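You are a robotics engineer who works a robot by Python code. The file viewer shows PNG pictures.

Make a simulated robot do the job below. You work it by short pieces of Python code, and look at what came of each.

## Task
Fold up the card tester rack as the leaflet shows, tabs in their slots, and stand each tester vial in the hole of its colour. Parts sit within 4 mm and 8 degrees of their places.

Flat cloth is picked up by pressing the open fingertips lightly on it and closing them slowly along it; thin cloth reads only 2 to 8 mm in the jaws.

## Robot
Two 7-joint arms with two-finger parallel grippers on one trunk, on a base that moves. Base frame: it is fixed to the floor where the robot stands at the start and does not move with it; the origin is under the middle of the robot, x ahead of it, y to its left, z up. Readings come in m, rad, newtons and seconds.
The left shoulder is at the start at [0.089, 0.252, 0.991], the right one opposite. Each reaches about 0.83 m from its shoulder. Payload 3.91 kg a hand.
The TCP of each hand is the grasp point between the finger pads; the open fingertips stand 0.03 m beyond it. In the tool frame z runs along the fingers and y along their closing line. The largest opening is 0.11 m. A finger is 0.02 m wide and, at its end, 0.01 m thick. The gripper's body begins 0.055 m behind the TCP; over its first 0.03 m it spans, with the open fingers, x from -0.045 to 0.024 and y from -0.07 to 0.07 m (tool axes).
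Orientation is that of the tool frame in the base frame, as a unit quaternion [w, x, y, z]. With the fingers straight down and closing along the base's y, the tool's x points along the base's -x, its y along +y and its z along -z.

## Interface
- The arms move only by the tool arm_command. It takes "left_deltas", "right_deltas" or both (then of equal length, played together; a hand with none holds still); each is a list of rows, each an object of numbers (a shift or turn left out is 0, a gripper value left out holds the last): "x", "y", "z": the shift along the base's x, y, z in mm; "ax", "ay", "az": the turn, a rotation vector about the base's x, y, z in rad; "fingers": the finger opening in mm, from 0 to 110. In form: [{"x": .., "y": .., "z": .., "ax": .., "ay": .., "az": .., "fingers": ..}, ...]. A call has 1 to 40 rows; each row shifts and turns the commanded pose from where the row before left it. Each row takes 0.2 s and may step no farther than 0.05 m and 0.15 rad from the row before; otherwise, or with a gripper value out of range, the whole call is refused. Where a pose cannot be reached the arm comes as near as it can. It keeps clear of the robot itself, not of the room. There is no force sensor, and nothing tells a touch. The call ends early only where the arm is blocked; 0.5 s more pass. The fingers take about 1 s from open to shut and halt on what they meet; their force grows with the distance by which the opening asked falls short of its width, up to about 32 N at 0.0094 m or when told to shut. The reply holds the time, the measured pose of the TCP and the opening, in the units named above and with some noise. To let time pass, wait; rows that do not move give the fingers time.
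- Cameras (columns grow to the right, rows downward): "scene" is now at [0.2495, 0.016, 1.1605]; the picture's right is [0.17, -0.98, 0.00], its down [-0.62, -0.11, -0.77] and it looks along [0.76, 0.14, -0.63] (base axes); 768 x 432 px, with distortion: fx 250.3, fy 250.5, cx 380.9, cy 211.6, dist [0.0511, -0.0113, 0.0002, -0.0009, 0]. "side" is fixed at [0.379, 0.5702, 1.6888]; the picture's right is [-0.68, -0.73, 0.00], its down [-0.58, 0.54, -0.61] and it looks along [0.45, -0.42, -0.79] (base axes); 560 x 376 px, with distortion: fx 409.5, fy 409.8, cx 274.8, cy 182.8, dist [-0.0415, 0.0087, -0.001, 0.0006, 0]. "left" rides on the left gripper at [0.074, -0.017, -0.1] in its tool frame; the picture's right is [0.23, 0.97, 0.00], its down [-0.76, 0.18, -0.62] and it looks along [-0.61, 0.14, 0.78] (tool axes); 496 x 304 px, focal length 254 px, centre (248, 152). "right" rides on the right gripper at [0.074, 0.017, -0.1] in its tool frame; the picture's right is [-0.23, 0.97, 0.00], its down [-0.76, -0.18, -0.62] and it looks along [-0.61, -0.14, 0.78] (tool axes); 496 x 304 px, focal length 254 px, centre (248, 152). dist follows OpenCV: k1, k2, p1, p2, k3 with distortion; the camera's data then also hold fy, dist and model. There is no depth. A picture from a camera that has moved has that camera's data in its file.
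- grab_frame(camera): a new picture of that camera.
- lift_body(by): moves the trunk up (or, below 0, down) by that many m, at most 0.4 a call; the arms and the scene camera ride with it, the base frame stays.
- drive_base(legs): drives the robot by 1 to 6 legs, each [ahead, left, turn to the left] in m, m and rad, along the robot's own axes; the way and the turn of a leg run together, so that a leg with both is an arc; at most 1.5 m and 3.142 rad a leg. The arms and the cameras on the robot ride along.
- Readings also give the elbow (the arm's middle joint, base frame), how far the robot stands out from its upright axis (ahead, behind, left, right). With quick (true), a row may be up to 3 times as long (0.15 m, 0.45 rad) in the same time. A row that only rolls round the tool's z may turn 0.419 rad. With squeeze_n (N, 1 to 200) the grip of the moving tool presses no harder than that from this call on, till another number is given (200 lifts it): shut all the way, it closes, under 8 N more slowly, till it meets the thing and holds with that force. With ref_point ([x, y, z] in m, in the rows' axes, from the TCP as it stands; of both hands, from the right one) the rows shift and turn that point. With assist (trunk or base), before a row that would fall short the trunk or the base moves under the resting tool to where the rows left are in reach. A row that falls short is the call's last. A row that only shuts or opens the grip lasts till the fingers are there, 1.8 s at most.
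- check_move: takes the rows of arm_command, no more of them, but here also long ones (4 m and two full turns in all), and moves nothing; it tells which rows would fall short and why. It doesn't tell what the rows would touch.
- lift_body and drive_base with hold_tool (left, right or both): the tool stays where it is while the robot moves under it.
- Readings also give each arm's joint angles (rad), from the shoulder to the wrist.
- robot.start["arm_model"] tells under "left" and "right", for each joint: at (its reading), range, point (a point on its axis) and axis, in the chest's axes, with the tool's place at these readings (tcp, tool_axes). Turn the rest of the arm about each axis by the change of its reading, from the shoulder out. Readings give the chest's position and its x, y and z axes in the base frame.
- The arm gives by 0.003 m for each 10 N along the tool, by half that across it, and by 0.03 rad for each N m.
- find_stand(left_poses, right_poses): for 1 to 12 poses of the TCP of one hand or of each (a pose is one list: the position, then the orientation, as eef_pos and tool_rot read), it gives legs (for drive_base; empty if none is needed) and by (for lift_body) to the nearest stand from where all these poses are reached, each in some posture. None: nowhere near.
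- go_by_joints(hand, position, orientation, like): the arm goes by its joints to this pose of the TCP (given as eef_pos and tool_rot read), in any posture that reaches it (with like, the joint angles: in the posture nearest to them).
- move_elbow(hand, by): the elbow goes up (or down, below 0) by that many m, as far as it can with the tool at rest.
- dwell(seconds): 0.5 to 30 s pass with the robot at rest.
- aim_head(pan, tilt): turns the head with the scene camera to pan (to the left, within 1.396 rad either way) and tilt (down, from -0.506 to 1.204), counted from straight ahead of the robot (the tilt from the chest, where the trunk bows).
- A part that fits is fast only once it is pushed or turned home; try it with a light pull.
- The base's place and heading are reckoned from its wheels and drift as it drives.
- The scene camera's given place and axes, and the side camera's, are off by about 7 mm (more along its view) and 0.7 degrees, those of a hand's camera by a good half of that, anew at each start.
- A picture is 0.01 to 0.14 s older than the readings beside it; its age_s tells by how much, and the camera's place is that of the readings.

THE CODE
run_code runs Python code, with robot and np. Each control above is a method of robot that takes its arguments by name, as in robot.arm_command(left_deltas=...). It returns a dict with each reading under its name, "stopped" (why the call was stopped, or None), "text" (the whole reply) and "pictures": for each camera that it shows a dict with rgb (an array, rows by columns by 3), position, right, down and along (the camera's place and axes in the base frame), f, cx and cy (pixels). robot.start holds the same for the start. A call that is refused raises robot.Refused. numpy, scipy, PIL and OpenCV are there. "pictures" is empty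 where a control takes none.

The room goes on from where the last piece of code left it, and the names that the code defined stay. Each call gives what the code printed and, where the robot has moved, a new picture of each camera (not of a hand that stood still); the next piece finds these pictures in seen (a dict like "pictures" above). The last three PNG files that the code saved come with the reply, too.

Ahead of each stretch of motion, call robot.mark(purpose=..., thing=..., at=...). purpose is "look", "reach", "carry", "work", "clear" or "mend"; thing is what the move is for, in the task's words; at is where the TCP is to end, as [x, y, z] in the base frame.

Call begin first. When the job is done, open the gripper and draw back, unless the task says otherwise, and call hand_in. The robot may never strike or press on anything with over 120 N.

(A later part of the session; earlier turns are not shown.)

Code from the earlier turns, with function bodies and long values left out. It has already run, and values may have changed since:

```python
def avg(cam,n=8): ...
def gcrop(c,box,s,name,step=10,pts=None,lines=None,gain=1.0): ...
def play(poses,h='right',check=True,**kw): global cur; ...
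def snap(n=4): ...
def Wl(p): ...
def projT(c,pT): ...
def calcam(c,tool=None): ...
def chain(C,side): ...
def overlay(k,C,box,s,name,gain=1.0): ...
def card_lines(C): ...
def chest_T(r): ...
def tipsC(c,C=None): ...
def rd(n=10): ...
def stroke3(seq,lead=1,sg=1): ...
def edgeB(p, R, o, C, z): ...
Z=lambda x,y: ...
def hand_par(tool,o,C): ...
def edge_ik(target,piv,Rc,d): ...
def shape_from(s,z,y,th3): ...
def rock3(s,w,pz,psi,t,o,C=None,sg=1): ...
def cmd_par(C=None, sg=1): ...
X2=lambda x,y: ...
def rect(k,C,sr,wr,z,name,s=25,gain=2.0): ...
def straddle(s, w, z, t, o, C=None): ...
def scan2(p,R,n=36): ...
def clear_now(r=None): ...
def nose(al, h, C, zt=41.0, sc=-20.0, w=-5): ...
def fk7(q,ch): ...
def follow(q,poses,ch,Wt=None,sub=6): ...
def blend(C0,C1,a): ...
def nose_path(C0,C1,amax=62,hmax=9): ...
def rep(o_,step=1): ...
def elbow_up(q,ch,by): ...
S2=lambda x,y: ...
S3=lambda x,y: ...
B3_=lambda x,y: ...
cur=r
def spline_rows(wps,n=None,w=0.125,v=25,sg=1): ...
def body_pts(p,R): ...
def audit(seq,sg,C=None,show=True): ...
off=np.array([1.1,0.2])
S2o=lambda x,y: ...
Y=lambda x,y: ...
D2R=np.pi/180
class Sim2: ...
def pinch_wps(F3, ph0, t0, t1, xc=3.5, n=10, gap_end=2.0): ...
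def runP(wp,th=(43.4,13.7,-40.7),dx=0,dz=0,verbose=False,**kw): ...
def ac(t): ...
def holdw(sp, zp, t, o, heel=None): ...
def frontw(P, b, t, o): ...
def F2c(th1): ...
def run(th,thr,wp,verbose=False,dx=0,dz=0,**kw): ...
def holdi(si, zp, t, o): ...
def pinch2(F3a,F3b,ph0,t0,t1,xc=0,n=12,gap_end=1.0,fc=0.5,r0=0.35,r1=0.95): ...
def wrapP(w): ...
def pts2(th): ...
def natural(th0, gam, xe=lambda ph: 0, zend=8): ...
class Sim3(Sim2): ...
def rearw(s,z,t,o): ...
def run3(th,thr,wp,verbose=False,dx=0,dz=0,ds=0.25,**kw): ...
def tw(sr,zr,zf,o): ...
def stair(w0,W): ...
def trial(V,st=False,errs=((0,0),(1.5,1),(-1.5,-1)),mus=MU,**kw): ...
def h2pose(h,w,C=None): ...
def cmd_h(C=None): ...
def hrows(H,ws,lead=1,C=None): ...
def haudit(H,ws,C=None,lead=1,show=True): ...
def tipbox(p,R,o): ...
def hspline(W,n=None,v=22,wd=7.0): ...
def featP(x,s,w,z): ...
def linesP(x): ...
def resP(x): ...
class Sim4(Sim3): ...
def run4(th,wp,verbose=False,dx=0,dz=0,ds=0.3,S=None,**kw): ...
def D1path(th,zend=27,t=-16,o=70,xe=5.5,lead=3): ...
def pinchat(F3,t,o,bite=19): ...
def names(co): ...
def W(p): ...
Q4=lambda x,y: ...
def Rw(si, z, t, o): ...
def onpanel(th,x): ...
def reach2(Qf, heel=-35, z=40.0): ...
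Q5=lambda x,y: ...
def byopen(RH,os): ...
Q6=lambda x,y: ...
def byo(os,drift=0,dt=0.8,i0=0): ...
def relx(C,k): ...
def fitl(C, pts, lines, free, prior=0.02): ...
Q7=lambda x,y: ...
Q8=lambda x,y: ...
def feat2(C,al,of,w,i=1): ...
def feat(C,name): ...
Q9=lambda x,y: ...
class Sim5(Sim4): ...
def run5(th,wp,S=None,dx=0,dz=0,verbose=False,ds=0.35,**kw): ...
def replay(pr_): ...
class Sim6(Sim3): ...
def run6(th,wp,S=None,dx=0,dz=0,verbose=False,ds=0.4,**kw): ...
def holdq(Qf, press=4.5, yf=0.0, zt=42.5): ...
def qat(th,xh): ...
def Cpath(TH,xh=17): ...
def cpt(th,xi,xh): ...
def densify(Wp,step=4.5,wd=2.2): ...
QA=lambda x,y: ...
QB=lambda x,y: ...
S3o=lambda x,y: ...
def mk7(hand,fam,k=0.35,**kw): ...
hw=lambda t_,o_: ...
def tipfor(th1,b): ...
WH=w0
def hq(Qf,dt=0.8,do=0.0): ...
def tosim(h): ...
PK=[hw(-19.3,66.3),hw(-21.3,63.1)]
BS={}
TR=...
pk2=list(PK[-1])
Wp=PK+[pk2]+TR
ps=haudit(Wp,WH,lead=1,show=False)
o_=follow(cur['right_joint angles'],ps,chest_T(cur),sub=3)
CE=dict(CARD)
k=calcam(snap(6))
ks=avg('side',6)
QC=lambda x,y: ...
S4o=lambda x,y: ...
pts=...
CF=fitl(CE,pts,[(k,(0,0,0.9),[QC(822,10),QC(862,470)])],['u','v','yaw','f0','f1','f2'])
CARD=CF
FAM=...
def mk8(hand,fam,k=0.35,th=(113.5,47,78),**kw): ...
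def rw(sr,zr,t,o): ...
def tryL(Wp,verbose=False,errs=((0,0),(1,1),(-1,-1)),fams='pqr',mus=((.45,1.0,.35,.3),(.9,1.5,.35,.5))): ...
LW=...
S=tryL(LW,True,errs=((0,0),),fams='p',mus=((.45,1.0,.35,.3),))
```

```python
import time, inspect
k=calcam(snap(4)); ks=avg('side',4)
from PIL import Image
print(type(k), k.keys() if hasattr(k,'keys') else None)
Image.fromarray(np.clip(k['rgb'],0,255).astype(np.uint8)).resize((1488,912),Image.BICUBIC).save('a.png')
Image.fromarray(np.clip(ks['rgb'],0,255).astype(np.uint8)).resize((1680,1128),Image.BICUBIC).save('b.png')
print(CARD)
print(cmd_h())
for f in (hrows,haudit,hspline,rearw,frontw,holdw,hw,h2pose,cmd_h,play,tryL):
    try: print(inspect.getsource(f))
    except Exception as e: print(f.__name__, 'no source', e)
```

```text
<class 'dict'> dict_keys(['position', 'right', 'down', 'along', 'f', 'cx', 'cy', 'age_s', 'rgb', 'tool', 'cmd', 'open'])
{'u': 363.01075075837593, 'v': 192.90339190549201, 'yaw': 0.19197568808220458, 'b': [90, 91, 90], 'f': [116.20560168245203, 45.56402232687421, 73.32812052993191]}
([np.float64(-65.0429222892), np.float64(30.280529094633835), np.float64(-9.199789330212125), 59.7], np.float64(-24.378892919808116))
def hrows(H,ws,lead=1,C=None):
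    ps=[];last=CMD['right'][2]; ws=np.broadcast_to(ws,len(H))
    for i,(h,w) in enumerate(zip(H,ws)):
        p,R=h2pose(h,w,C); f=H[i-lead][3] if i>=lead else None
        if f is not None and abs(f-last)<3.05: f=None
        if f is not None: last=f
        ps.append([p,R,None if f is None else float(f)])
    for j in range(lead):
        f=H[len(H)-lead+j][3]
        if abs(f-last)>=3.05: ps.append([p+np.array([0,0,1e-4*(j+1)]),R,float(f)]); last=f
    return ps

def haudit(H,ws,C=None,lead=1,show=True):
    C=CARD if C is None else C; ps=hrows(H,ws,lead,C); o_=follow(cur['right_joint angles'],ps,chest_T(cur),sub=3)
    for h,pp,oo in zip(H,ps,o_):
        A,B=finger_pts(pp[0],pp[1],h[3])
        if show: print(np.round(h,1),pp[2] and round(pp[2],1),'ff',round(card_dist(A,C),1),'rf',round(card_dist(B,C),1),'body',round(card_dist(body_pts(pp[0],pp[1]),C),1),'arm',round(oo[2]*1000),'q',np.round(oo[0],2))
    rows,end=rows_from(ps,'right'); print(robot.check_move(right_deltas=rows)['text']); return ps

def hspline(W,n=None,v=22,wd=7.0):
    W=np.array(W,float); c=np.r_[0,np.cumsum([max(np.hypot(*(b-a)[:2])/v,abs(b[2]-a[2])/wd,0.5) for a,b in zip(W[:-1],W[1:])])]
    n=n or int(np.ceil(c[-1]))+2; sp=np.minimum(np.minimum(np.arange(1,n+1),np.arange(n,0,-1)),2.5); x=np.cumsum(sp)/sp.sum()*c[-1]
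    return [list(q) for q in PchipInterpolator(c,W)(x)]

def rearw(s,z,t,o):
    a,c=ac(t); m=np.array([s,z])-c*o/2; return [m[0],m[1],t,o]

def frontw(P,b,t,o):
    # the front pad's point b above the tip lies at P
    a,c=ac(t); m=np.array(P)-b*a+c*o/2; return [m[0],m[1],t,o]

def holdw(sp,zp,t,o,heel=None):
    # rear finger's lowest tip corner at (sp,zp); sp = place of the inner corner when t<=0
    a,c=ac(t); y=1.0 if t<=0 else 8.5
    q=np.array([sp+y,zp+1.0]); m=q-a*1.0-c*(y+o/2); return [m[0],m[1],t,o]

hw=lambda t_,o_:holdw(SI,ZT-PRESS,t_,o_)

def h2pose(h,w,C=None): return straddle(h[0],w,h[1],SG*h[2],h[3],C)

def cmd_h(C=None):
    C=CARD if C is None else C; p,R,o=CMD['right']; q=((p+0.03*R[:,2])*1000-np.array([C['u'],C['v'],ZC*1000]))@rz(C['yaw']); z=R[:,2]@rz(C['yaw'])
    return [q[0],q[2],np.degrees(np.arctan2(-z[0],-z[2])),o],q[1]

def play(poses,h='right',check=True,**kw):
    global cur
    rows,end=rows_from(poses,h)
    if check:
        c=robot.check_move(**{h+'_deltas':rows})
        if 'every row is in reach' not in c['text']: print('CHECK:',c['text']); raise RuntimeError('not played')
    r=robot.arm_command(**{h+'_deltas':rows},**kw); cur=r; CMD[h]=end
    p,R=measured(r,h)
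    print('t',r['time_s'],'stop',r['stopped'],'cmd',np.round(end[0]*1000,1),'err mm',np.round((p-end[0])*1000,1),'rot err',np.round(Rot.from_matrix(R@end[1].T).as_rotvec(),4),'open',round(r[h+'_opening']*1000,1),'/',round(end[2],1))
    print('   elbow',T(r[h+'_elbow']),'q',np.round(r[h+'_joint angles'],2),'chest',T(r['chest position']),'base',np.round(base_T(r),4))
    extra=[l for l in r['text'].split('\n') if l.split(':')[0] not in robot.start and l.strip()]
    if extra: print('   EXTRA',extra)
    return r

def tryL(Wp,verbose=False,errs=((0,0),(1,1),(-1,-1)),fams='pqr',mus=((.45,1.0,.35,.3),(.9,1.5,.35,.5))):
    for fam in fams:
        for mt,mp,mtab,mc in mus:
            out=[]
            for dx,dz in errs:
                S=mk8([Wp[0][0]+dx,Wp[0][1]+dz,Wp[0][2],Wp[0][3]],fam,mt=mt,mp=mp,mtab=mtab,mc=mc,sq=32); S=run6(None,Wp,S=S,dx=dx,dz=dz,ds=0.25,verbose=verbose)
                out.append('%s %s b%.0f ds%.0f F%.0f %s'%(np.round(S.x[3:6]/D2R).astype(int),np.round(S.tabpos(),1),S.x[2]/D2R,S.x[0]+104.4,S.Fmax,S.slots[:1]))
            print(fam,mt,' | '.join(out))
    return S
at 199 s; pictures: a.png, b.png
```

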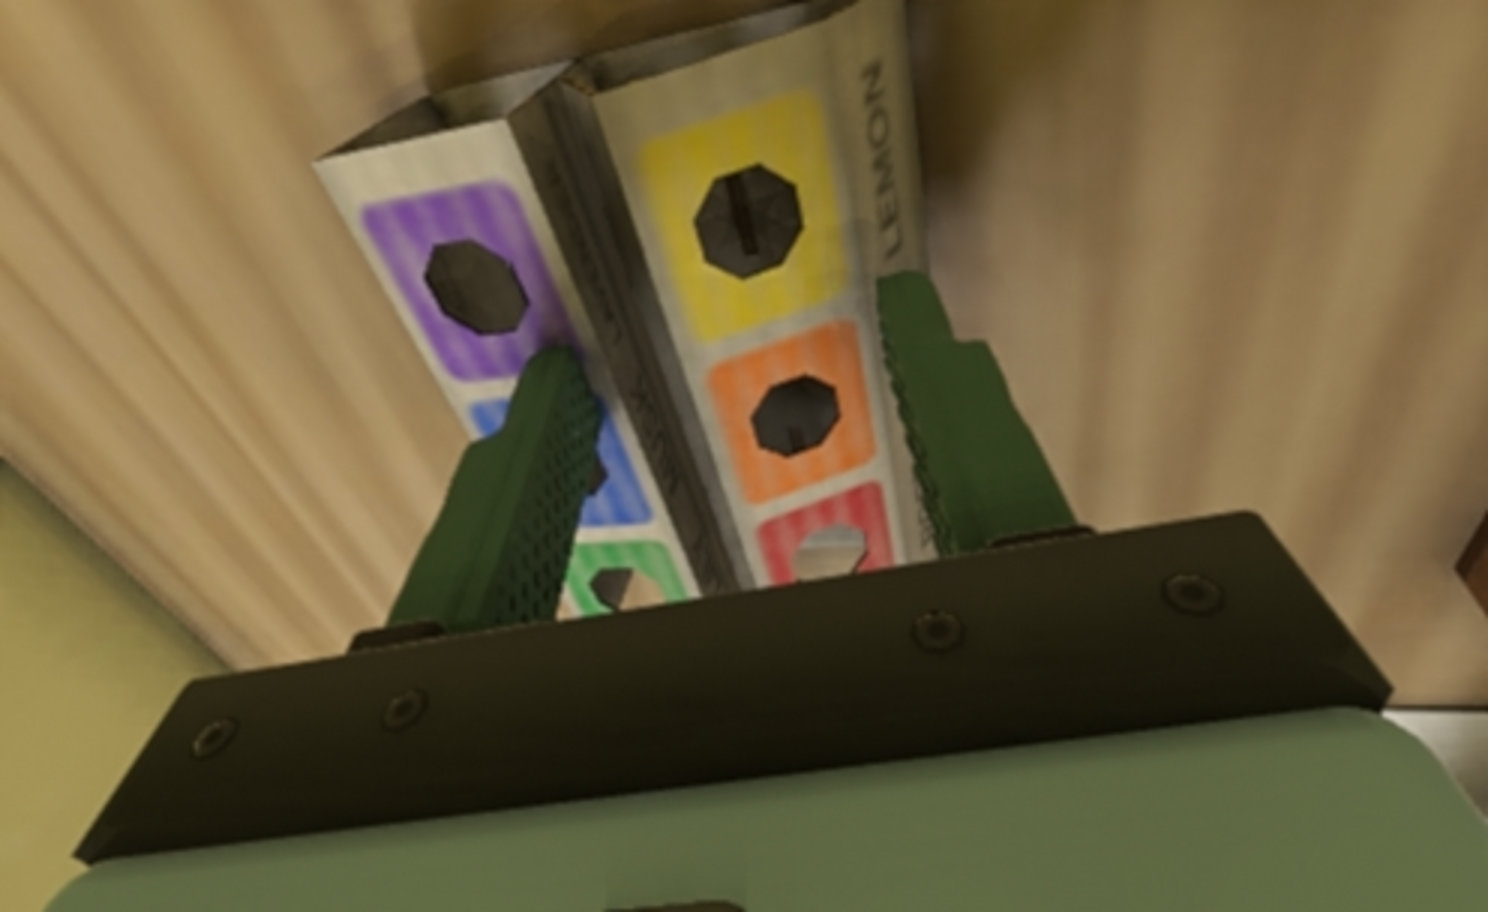

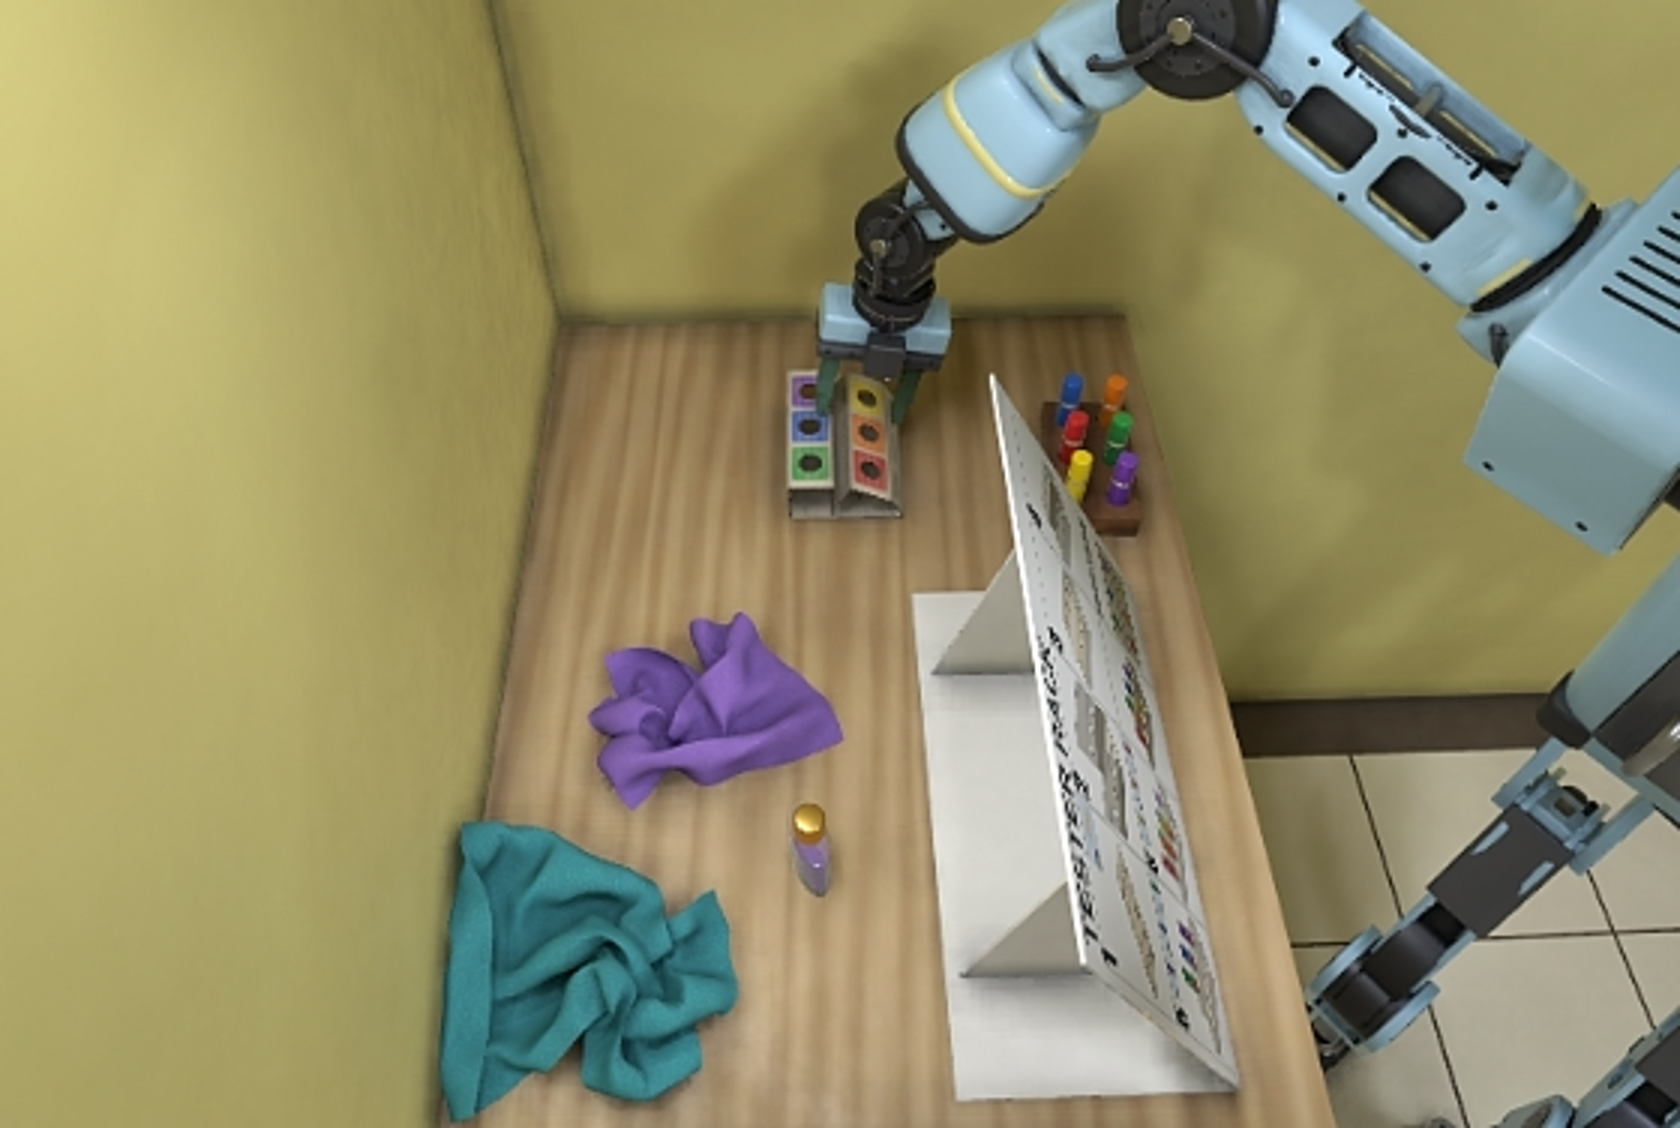

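```python
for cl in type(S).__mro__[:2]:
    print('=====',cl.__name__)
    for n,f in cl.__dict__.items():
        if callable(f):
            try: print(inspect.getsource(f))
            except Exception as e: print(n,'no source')
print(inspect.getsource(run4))
import os; print(os.cpu_count(), len(os.sched_getaffinity(0)))
import shutil; print(shutil.which('gcc'),shutil.which('cc'),shutil.which('g++'))
t0=time.time(); S=mk8(LW[0],'p',mt=.9,mp=1.2,mtab=.35,mc=.35,sq=32); S=run6(None,LW,S=S,verbose=True,ds=0.25); print(time.time()-t0); S.draw('a.png',cols=4,sc=2.4,box=(-135,-8,10,80))
```

```text
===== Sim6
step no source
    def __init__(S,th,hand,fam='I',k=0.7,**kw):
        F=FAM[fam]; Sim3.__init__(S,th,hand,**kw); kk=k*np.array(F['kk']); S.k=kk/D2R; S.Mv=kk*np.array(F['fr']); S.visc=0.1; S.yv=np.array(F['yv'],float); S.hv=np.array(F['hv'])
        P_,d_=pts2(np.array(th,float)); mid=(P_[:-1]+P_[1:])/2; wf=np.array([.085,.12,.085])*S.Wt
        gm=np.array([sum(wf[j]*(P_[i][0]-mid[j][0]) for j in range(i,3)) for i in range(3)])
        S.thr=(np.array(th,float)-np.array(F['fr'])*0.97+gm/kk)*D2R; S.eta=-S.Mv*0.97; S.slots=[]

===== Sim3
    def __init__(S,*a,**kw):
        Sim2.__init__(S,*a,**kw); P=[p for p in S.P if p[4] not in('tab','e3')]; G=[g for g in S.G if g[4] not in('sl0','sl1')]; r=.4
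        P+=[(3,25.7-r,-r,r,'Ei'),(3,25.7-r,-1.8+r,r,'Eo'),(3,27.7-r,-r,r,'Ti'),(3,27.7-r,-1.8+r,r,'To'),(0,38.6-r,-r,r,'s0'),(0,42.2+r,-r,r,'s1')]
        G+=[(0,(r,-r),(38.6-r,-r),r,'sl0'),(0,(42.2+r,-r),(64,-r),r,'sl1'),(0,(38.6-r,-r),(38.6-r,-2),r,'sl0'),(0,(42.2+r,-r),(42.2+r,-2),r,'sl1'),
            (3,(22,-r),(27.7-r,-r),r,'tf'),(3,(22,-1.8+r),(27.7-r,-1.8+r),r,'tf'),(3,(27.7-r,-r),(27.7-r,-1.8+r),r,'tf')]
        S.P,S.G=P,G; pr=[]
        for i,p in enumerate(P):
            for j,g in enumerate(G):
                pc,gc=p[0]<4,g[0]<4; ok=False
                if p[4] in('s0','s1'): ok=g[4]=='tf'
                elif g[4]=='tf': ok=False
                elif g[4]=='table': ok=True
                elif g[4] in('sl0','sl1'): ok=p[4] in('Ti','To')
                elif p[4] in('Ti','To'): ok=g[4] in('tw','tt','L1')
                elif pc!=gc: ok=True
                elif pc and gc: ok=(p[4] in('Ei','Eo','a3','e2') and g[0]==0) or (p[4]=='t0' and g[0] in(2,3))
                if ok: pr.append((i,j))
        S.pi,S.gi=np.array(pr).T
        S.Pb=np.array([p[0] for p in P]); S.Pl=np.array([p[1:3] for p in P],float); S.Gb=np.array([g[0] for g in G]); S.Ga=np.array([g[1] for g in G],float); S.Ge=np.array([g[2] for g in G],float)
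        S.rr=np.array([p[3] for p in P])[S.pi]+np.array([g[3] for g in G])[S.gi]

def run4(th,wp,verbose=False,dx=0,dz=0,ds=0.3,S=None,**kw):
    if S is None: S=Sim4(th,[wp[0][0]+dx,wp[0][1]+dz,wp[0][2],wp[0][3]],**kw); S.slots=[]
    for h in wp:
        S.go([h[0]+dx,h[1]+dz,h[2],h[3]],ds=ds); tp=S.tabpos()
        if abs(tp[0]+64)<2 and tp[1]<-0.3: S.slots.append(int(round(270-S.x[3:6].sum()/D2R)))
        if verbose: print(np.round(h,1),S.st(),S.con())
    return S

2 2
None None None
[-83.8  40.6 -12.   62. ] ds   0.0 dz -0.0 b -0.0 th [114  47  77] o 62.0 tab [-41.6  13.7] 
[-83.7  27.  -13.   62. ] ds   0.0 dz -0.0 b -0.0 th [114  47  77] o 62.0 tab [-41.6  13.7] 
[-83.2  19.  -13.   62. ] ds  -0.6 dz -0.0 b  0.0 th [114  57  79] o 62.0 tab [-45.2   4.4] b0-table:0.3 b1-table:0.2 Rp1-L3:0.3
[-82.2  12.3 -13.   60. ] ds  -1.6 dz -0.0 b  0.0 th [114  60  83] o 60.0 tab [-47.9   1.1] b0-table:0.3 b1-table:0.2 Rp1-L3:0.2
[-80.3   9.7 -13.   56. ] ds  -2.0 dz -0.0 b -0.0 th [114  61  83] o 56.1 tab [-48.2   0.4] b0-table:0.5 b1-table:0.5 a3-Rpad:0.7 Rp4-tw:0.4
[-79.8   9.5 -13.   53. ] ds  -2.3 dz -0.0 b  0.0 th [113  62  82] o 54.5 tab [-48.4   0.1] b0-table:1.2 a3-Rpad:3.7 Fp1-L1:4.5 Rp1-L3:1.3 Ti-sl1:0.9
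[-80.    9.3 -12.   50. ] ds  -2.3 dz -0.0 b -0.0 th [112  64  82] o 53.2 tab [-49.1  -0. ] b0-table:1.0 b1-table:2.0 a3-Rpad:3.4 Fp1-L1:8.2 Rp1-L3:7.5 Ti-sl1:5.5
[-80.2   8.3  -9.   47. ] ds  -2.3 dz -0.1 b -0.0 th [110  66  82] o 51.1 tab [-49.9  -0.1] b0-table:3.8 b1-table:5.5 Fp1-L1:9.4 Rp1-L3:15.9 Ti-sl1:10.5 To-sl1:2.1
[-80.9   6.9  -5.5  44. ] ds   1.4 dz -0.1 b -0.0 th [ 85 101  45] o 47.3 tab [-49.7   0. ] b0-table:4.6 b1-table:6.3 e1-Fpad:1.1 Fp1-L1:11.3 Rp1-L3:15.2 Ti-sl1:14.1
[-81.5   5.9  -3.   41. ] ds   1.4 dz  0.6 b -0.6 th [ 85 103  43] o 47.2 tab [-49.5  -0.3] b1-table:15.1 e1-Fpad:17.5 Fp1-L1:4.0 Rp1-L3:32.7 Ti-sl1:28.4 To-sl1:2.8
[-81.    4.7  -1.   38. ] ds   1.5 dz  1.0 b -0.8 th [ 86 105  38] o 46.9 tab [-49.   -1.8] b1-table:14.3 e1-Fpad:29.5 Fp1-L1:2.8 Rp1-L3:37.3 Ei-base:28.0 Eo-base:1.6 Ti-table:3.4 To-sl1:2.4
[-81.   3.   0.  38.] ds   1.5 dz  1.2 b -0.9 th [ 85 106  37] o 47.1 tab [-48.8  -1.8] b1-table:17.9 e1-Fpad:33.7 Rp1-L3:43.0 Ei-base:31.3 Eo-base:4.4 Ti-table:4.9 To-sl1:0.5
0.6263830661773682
at 199 s; pictures: a.png
```

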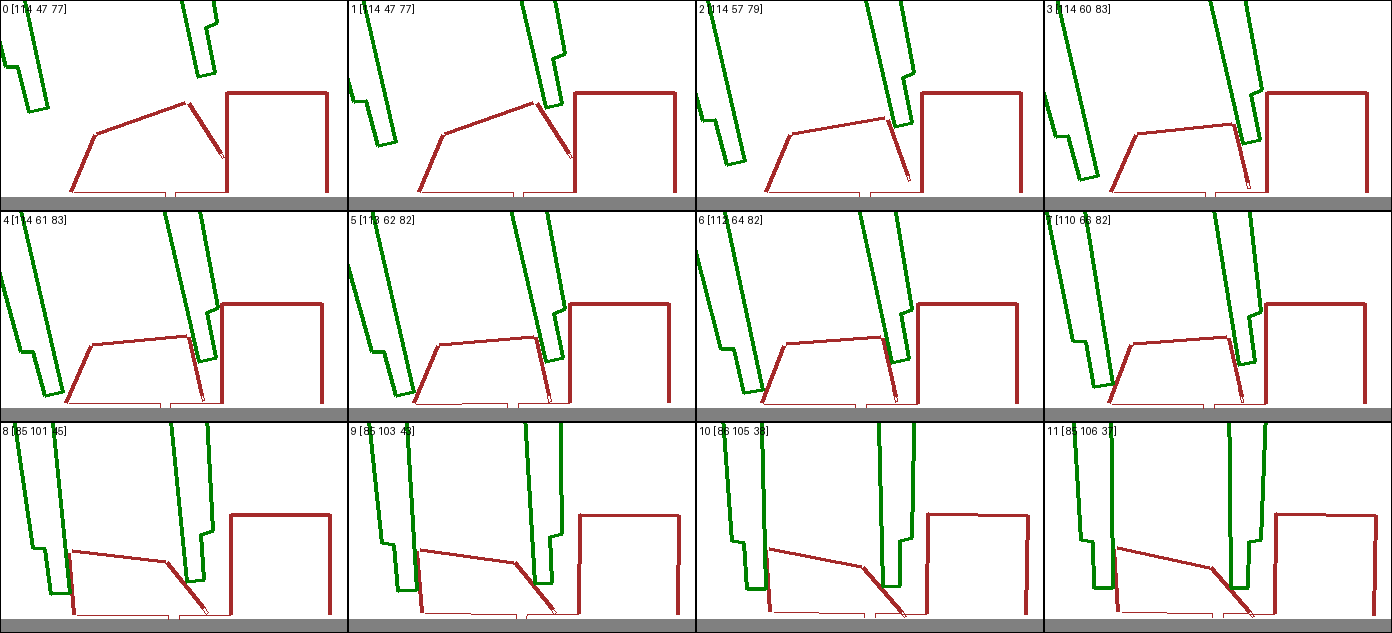

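```python
print(FAM)
def fw_(sf,zr,t,o):
    # front tip inner corner at s=sf, rear tip inner corner at height zr
    a,c=ac(t); return rearw(sf+o*c[0],zr,t,o)
def mkL(z0=16,t0=-13,z1=17,t1=-15,oe=38,s0=-53,sf=-106.5):
    Wp=[rearw(s0-.5,47,t0+1,62),rearw(s0-.5,34,t0,62),rearw(s0,26,t0,62),rearw(s0,z0+3,t0,60),rearw(s0,z0,t0,57)]
    for o_ in (53,50,47,44,41,oe):
        f=(53-o_)/(53-oe); Wp.append(fw_(sf-1.5*(1-f),z0+(z1-z0)*f,t0+(t1-t0)*f,o_))
    return Wp
MUS=((.45,1.0,.35,.3),(.9,1.2,.35,.35),(1.2,1.5,.35,.5))
for kw in (dict(),dict(z1=19,t1=-17),dict(z0=14,t0=-12,z1=16,t1=-15)):
    print(kw); S=tryL(mkL(**kw),mus=MUS)
```

```text
{'p': {'kk': (1, 1, 0.67), 'fr': (314, 14, 2), 'yv': (400, 28, 22), 'hv': (0.53, 0.53, 0.53)}, 'q': {'kk': (1, 2, 0.7), 'fr': (380, 4, 2), 'yv': (400, 8, 22), 'hv': (0.53, 0.53, 0.53)}, 'r': {'kk': (1, 0.5, 0.25), 'fr': (260, 14, 2), 'yv': (400, 28, 22), 'hv': (0.53, 0.53, 0.53)}}
{}
p 0.45 [92 88 92] [-64.7  -2. ] b16 ds-1 F13 [-2] | [94 86 94] [-64.8  -2. ] b18 ds0 F13 [-4] | [90 90 91] [-64.7  -2. ] b15 ds-2 F13 [0]
p 0.9 [ 75 105  75] [-63.8  -1.9] b-0 ds-1 F12 [15] | [ 79 101  79] [-64.1  -1.9] b3 ds0 F10 [11] | [ 74 105  68] [-60.7   0. ] b-2 ds-3 F14 []
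p 1.2 [ 74 106  62] [-58.6   0.1] b-1 ds-2 F15 [] | [ 74 105  69] [-60.9   0.1] b-2 ds-0 F13 [] | [ 75 108  54] [-56.2   0.2] b-1 ds-3 F15 []
q 0.45 [85 95 85] [-64.3  -2. ] b9 ds-1 F12 [5] | [87 93 87] [-64.4  -2. ] b11 ds0 F13 [3] | [83 97 83] [-64.3  -2. ] b8 ds-2 F11 [6]
q 0.9 [ 77 104  76] [-63.6  -1.9] b0 ds-1 F12 [14] | [ 79 101  79] [-63.9  -1.9] b3 ds-0 F13 [11] | [ 78 100  72] [-60.7   0. ] b-2 ds-4 F16 []
q 1.2 [ 76 104  65] [-59.    0.1] b-1 ds-2 F16 [] | [ 78 101  73] [-60.9   0.1] b-2 ds-1 F15 [] | [ 75 107  55] [-56.2   0.2] b-1 ds-3 F16 []
r 0.45 [88 91 90] [-64.8  -2. ] b13 ds-1 F13 [1] | [90 90 91] [-64.9  -2. ] b15 ds0 F13 [-1] | [83 97 84] [-64.6  -2. ] b8 ds-2 F12 [6]
r 0.9 [ 74 106  75] [-64.4  -1.8] b-1 ds-1 F14 [15] | [ 74 106  75] [-64.5  -1.8] b-1 ds0 F13 [15] | [ 73 106  67] [-60.7   0. ] b-2 ds-3 F15 []
r 1.2 [ 73 106  67] [-60.7   0.1] b-2 ds-2 F14 [] | [ 74 105  68] [-60.8   0.1] b-2 ds-0 F13 [] | [ 74 107  59] [-57.9   0.2] b-1 ds-3 F16 []
{'z1': 19, 't1': -17}
p 0.45 [93 87 93] [-64.8  -2. ] b19 ds-0 F13 [-2] | [95 85 95] [-64.8  -2. ] b21 ds1 F13 [-5] | [91 89 92] [-64.7  -2. ] b18 ds-2 F13 [-1]
p 0.9 [ 75 105  75] [-63.8  -1.9] b2 ds-1 F10 [15] | [ 79 101  79] [-64.1  -1.9] b5 ds0 F10 [11] | [ 75 106  74] [-63.8  -1.8] b1 ds-2 F10 [16]
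p 1.2 [ 74 106  74] [-63.6  -1.8] b1 ds-1 F11 [16] | [ 75 105  74] [-63.6  -1.8] b2 ds0 F11 [15] | [ 73 106  68] [-60.9   0.2] b-1 ds-2 F12 []
q 0.45 [86 94 86] [-64.4  -2. ] b12 ds-1 F12 [4] | [88 92 88] [-64.4  -2. ] b14 ds0 F13 [2] | [84 96 84] [-64.3  -2. ] b10 ds-2 F12 [6]
q 0.9 [ 77 104  76] [-63.6  -1.9] b2 ds-1 F12 [14] | [ 79 101  79] [-63.9  -1.9] b5 ds0 F13 [11] | [ 75 105  74] [-63.5  -1.9] b1 ds-2 F12 [16]
q 1.2 [ 75 106  74] [-63.6  -1.8] b1 ds-1 F13 [16] | [ 75 105  75] [-63.6  -1.9] b2 ds0 F13 [15] | [ 76 102  72] [-61.    0.2] b-1 ds-3 F14 []
r 0.45 [89 91 90] [-64.8  -2. ] b16 ds-1 F13 [0] | [91 89 92] [-64.9  -2. ] b18 ds1 F13 [-1] | [84 96 85] [-64.6  -2. ] b11 ds-2 F12 [6]
r 0.9 [ 75 106  75] [-63.9  -1.8] b1 ds-1 F8 [15] | [ 75 105  75] [-63.9  -1.8] b1 ds0 F8 [15] | [ 74 106  74] [-63.9  -1.8] b1 ds-2 F7 [16]
r 1.2 [ 74 106  74] [-63.8  -1.8] b1 ds-1 F8 [16] | [ 75 105  74] [-63.7  -1.8] b2 ds0 F9 [15] | [ 74 106  74] [-63.8  -1.8] b1 ds-2 F9 [16]
{'z0': 14, 't0': -12, 'z1': 16, 't1': -15}
p 0.45 [86 94 87] [-64.6  -2. ] b11 ds-1 F13 [4] | [88 92 89] [-64.6  -2. ] b13 ds-0 F13 [2] | [85 95 85] [-64.5  -2. ] b9 ds-2 F12 [5]
p 0.9 [ 76 104  76] [-64.1  -1.9] b1 ds-1 F14 [14] | [ 77 104  76] [-63.9  -1.9] b1 ds0 F11 [14] | [ 75 104  69] [-60.7   0.1] b-1 ds-3 F15 []
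p 1.2 [ 75 106  60] [-57.4   0.2] b-0 ds-1 F16 [] | [ 76 103  70] [-60.8   0.1] b-1 ds-0 F14 [] | [ 76 107  54] [-55.8   0.2] b-0 ds-3 F16 []
q 0.45 [83 97 83] [-64.2  -2. ] b7 ds-1 F11 [7] | [84 96 85] [-64.3  -2. ] b9 ds-0 F12 [5] | [81 99 81] [-64.2  -2. ] b5 ds-3 F11 [9]
q 0.9 [ 76 104  76] [-63.9  -1.9] b1 ds-1 F16 [14] | [ 77 103  76] [-63.7  -1.9] b1 ds-0 F13 [13] | [80 99 74] [-60.7   0. ] b-0 ds-4 F16 []
q 1.2 [ 76 105  61] [-57.6   0.2] b-0 ds-2 F16 [] | [79 99 74] [-60.8   0.1] b-1 ds-1 F16 [] | [ 76 107  54] [-55.5   0.2] b0 ds-3 F17 []
r 0.45 [88 92 89] [-64.8  -2. ] b13 ds-1 F13 [1] | [90 90 91] [-64.9  -2. ] b15 ds0 F13 [-1] | [81 99 82] [-64.5  -2. ] b6 ds-2 F11 [8]
r 0.9 [ 75 105  76] [-64.5  -1.8] b0 ds-1 F14 [14] | [ 76 104  76] [-64.   -1.9] b1 ds0 F11 [14] | [ 75 105  65] [-59.6   0. ] b-1 ds-2 F16 []
r 1.2 [ 75 104  69] [-60.9   0.1] b-1 ds-1 F14 [] | [ 76 104  76] [-64.3  -1.8] b1 ds0 F11 [14] | [ 75 106  59] [-57.5   0.2] b-0 ds-3 F16 []
at 199 s; pictures: none, as the robot has not moved
```

```python
Wp=mkL(z1=19,t1=-17)
for fam,mt in (('p',.9),('q',.45)):
    S=mk8(Wp[0],fam,mt=mt,mp=1.2,mtab=.35,mc=.35,sq=32); S=run6(None,Wp,S=S,verbose=True,ds=0.25); S.draw('a.png' if fam=='p' else 'b.png',cols=4,sc=2.4,box=(-135,-8,10,80))
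h0,w0=cmd_h()
I1=[h0,rearw(-36.5,43.5,-9.5,59.7),rearw(-41,47.5,-10.5,59.7),rearw(-49.5,47,-12,59.7),rearw(-53.2,42,-13,59.7),rearw(-53.2,34,-13,59.7),rearw(-53,26,-13,59.7),rearw(-53,17,-13,59.7)]
H1=hspline(I1,v=9,wd=4)
print(len(H1)); ps=haudit(H1,w0)
```

```text
[-83.8  40.6 -12.   62. ] ds   0.0 dz -0.0 b -0.0 th [114  47  77] o 62.0 tab [-41.6  13.7] 
[-83.7  27.  -13.   62. ] ds   0.0 dz -0.0 b -0.0 th [114  47  77] o 62.0 tab [-41.6  13.7] 
[-83.2  19.  -13.   62. ] ds  -0.6 dz -0.0 b  0.0 th [114  57  79] o 62.0 tab [-45.2   4.4] b0-table:0.3 b1-table:0.2 Rp1-L3:0.3
[-82.2  12.3 -13.   60. ] ds  -1.6 dz -0.0 b  0.0 th [114  60  83] o 60.0 tab [-47.9   1.1] b0-table:0.3 b1-table:0.2 Rp1-L3:0.2
[-80.8   9.6 -13.   57. ] ds  -2.0 dz -0.0 b -0.0 th [114  61  83] o 57.1 tab [-48.2   0.4] b0-table:0.5 b1-table:0.5 a3-Rpad:0.7 Rp4-tw:0.4
[-82.2  10.  -13.   53. ] ds  -4.5 dz -0.0 b  0.3 th [113  62  83] o 54.4 tab [-48.5   0.1] b0-table:0.4 a3-Rpad:3.4 Fp1-L1:3.4 Rp1-L3:1.2 Ti-sl1:0.8
[-83.4  10.6 -13.8  50. ] ds  -4.4 dz  0.2 b  0.8 th [108  69  81] o 52.4 tab [-50.7   0.1] a3-Rpad:5.5 Fp1-L1:6.5 Rp1-L3:2.7 Ti-sl1:1.8
[-84.7  11.3 -14.6  47. ] ds  -3.4 dz  1.0 b  0.7 th [98 79 79] o 49.4 tab [-54.2   0.1] a3-Rpad:5.2 Fp1-L1:7.2 Rp1-L3:3.0 Ti-sl1:2.0
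[-85.9  12.  -15.4  44. ] ds  -2.4 dz  2.0 b  0.3 th [89 89 77] o 46.5 tab [-57.6   0.1] a3-Rpad:5.0 Fp1-L1:7.9 Rp1-L3:3.4 Ti-sl1:2.3
[-87.1  12.7 -16.2  41. ] ds  -1.6 dz  3.1 b -0.3 th [81 98 75] o 43.6 tab [-60.9   0.1] a3-Rpad:4.9 Fp1-L1:8.7 Rp1-L3:3.9 Ti-sl1:2.5
[-88.3  13.4 -17.   38. ] ds  -1.1 dz  4.3 b  1.8 th [ 75 105  75] o 41.1 tab [-63.8  -1.9] e1-Fpad:1.3 a3-Rpad:6.6 Fp1-L1:9.3 Rp1-L3:3.9 Ei-base:2.8
[-83.8  40.6 -12.   62. ] ds   0.0 dz -0.0 b -0.0 th [114  47  77] o 62.0 tab [-41.6  13.7] 
[-83.7  27.  -13.   62. ] ds   0.0 dz -0.0 b -0.0 th [114  47  77] o 62.0 tab [-41.6  13.7] 
[-83.2  19.  -13.   62. ] ds  -2.1 dz -0.0 b  0.0 th [114  50  81] o 62.0 tab [-44.    9.9] b0-table:0.2 b1-table:0.2 Rp1-L3:0.2
[-82.2  12.3 -13.   60. ] ds  -2.9 dz -0.0 b -0.0 th [114  51  88] o 60.0 tab [-47.3   7.7] b0-table:0.7 b1-table:1.1 t0-Rs3:0.3 t0-Rs4:0.3 Rp1-L3:0.2 Rp4-tw:0.3 Rp4-tt:0.3
[-80.8   9.6 -13.   57. ] ds  -2.2 dz -0.0 b -0.0 th [113  55  89] o 57.1 tab [-49.    4.7] b0-table:0.9 b1-table:1.6 a3-Rpad:3.3 Rp1-L3:0.2 Rp4-tw:3.2
[-82.2  10.  -13.   53. ] ds  -4.6 dz -0.1 b  0.2 th [113  55  89] o 54.3 tab [-49.3   4.5] b0-table:2.0 a3-Rpad:6.1 Fp1-L1:3.5 Rp1-L3:0.2 Rp4-tw:1.6
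[-83.4  10.6 -13.8  50. ] ds  -4.7 dz -0.1 b  4.6 th [111  62  88] o 52.1 tab [-51.6   1.3] b0-table:2.1 a3-Rpad:8.4 Fp1-L1:6.6 Rp1-L3:0.2 Rp4-tw:1.9
[-84.7  11.3 -14.6  47. ] ds  -4.5 dz -0.2 b  7.5 th [108  68  88] o 50.1 tab [-53.6  -0. ] b0-table:2.9 a3-Rpad:8.6 Fp1-L1:9.4 Rp1-L3:2.1 Ti-sl1:2.5
[-85.9  12.  -15.4  44. ] ds  -3.2 dz -0.2 b  8.3 th [99 78 87] o 47.3 tab [-57.3  -0. ] b0-table:1.2 a3-Rpad:8.9 Fp1-L1:10.4 Rp1-L3:2.3 Ti-sl1:2.7
[-87.1  12.7 -16.2  41. ] ds  -1.8 dz  0.1 b  9.0 th [91 87 86] o 44.6 tab [-60.9  -0. ] a3-Rpad:9.3 Fp1-L1:11.6 Rp1-L3:2.8 Ti-sl1:2.7
[-88.3  13.4 -17.   38. ] ds  -0.9 dz  1.4 b 11.9 th [86 94 86] o 42.2 tab [-64.3  -2. ] e1-Fpad:2.1 a3-Rpad:11.9 Fp1-L1:12.1 Rp1-L3:2.3 Ei-base:3.1 Eo-base:0.2
8
[-65.2  34.1  -9.3  59.7] None ff 5.6 rf 0.0 body 81.2 arm 100 q [-0.01  2.07 -1.05  1.44  0.03  0.46  0.89]
[-66.8  40.   -9.7  59.7] None ff 11.5 rf 2.8 body 87.5 arm 103 q [ 0.01  2.08 -1.07  1.46  0.04  0.46  0.88]
[-75.1  41.6 -11.3  59.7] None ff 16.2 rf 6.4 body 91.5 arm 106 q [ 0.09  2.09 -1.13  1.52  0.05  0.4   0.84]
[-81.8  37.3 -12.8  59.7] None ff 18.4 rf 5.0 body 89.6 arm 107 q [ 0.14  2.09 -1.18  1.56  0.06  0.35  0.81]
[-82.3  28.9 -13.   59.7] None ff 15.1 rf 1.6 body 81.6 arm 106 q [ 0.14  2.07 -1.17  1.56  0.06  0.33  0.8 ]
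[-82.1  20.4 -13.   59.7] None ff 11.2 rf 0.0 body 73.3 arm 104 q [ 0.13  2.05 -1.16  1.54  0.06  0.32  0.8 ]
[-82.1  13.7 -13.   59.7] None ff 8.2 rf 0.0 body 66.7 arm 102 q [ 0.12  2.03 -1.15  1.54  0.05  0.31  0.8 ]
[-82.1  10.3 -13.   59.7] None ff 6.8 rf 0.0 body 63.5 arm 101 q [ 0.11  2.02 -1.15  1.53  0.05  0.31  0.81]
every row is in reach
at 199 s; pictures: scene, side, a.png, b.png
```

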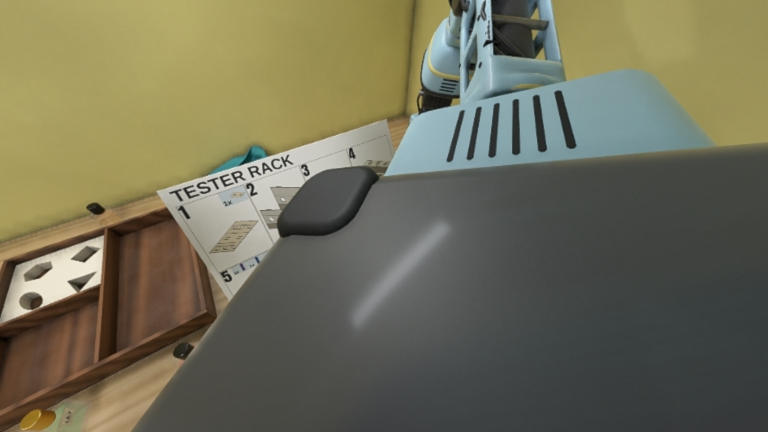

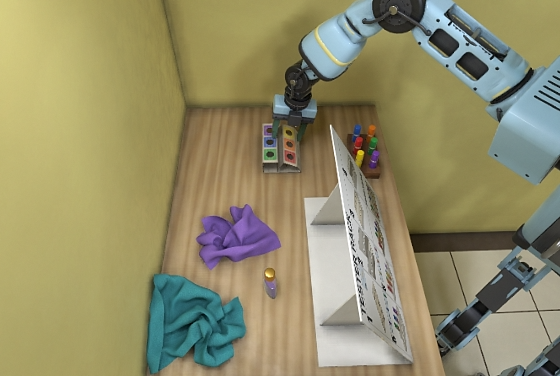

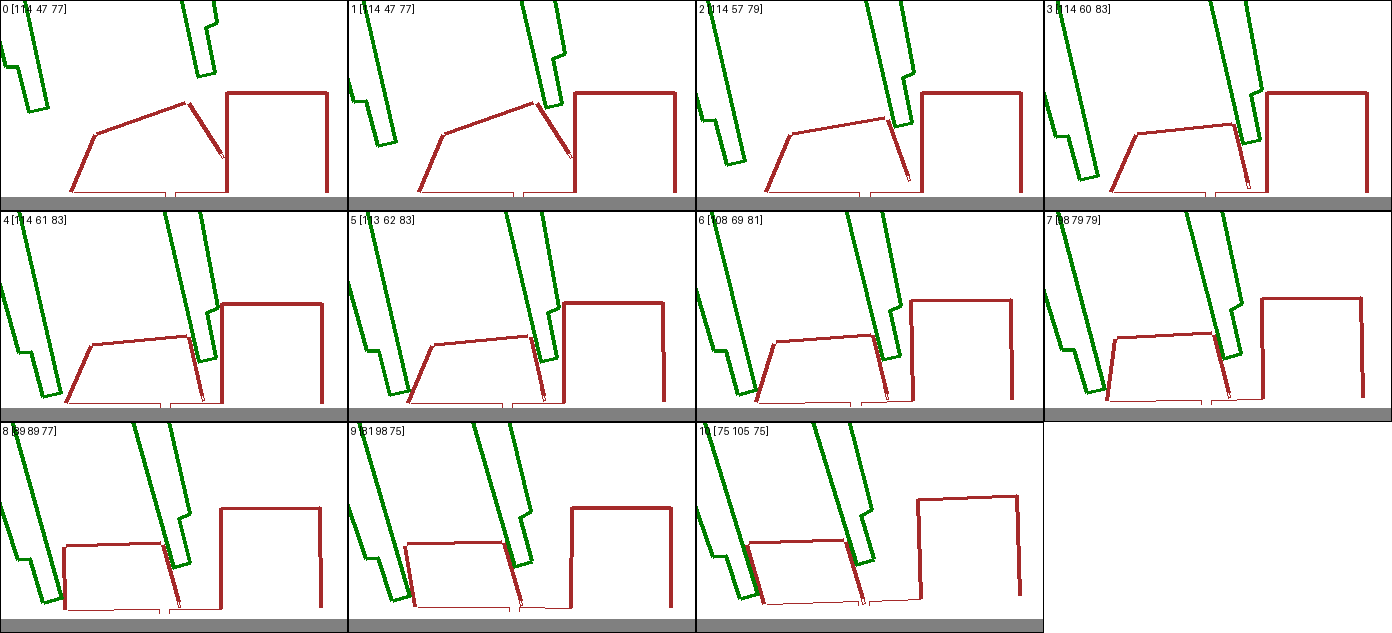

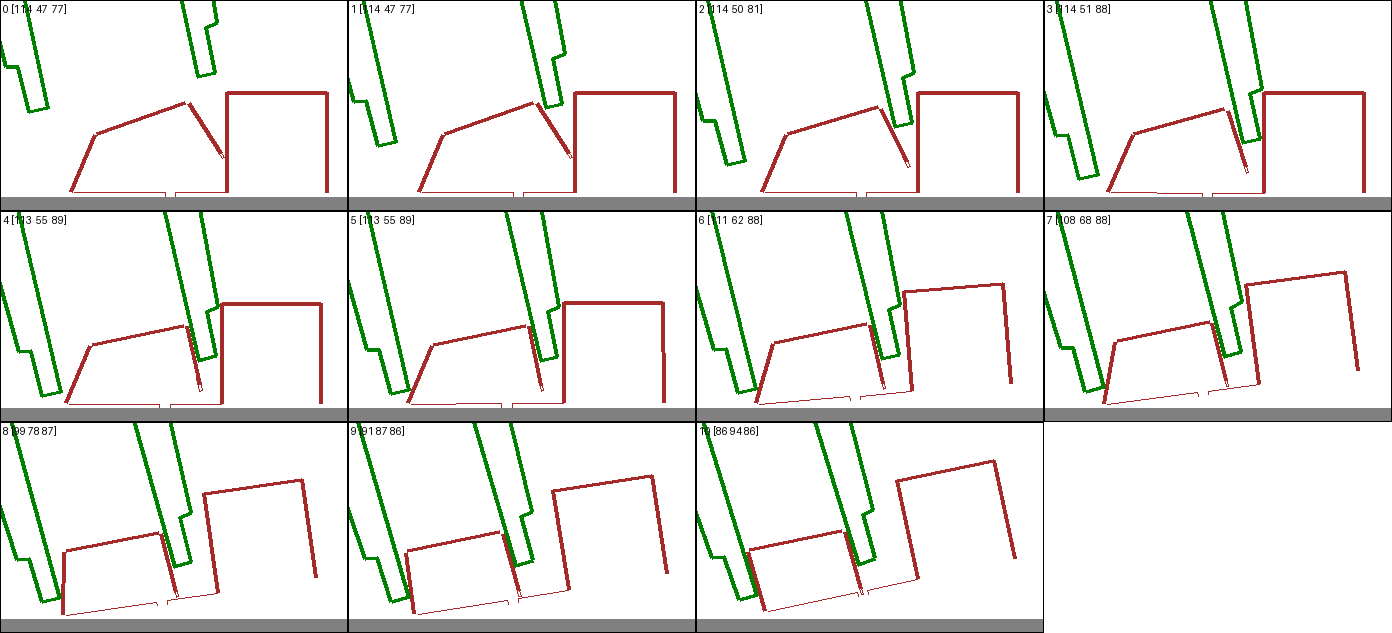

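```python
I1a=[h0,rearw(-36.3,43.5,-9.5,59.7),rearw(-41,47.5,-10.5,59.7),rearw(-49.5,47,-12,59.7),rearw(-53.0,42,-13,59.7),rearw(-53.0,37,-13,59.7)]
H1=hspline(I1a,v=8,wd=4); ps=haudit(H1,w0)
robot.mark(purpose='reach',thing='front flap of the card rack',at=Wl(ps[-1][0]))
r=play(ps)
k=calcam(snap(4)); ks=avg('side',4)
print(tipsC(k))
overlay(k,CARD,(90,0,390,220),5,'a.png',gain=1.5)
gcrop(ks,(255,110,335,180),12,'b.png')
```

```text
[-65.1  33.2  -9.2  59.7] None ff 4.7 rf 0.0 body 80.3 arm 99 q [-0.01  2.07 -1.05  1.44  0.03  0.46  0.89]
[-65.6  38.   -9.5  59.7] None ff 9.3 rf 0.6 body 85.2 arm 101 q [ 0.    2.08 -1.06  1.45  0.03  0.46  0.88]
[-70.1  42.  -10.5  59.7] None ff 14.2 rf 5.4 body 90.4 arm 105 q [ 0.05  2.09 -1.1   1.49  0.05  0.43  0.86]
[-76.7  41.4 -11.6  59.7] None ff 16.9 rf 6.8 body 91.7 arm 107 q [ 0.1   2.09 -1.14  1.53  0.06  0.39  0.83]
[-81.3  37.9 -12.8  59.7] None ff 18.3 rf 5.2 body 90.0 arm 107 q [ 0.14  2.09 -1.17  1.56  0.06  0.35  0.81]
[-82.1  32.9 -13.   59.7] None ff 16.7 rf 2.9 body 85.5 arm 106 q [ 0.14  2.08 -1.17  1.56  0.06  0.34  0.8 ]
[-82.1  30.3 -13.   59.7] None ff 15.6 rf 2.6 body 83.0 arm 106 q [ 0.14  2.07 -1.17  1.56  0.06  0.33  0.8 ]
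every row is in reach
t 200.4 stop None cmd [274.3 168.2 881.7] err mm [0.4 3.6 1.2] rot err [-0.      0.0025 -0.0005] open 59.9 / 59.7
   elbow [0.0805 0.2567 1.3214] q [ 0.13  2.08 -1.16  1.58  0.06  0.32  0.81] chest [-0.3218  0.6485  1.1961] base [-0.3426  0.6295 39.0782]
   EXTRA ["right joints allow a turn about the tool's z of: [2.967, -4.712]"]
[array([-111. ,  -20.7,   24.8]), array([-52.6, -20.8,  38.1])]
at 200 s; pictures: scene, right, side, a.png, b.png
```

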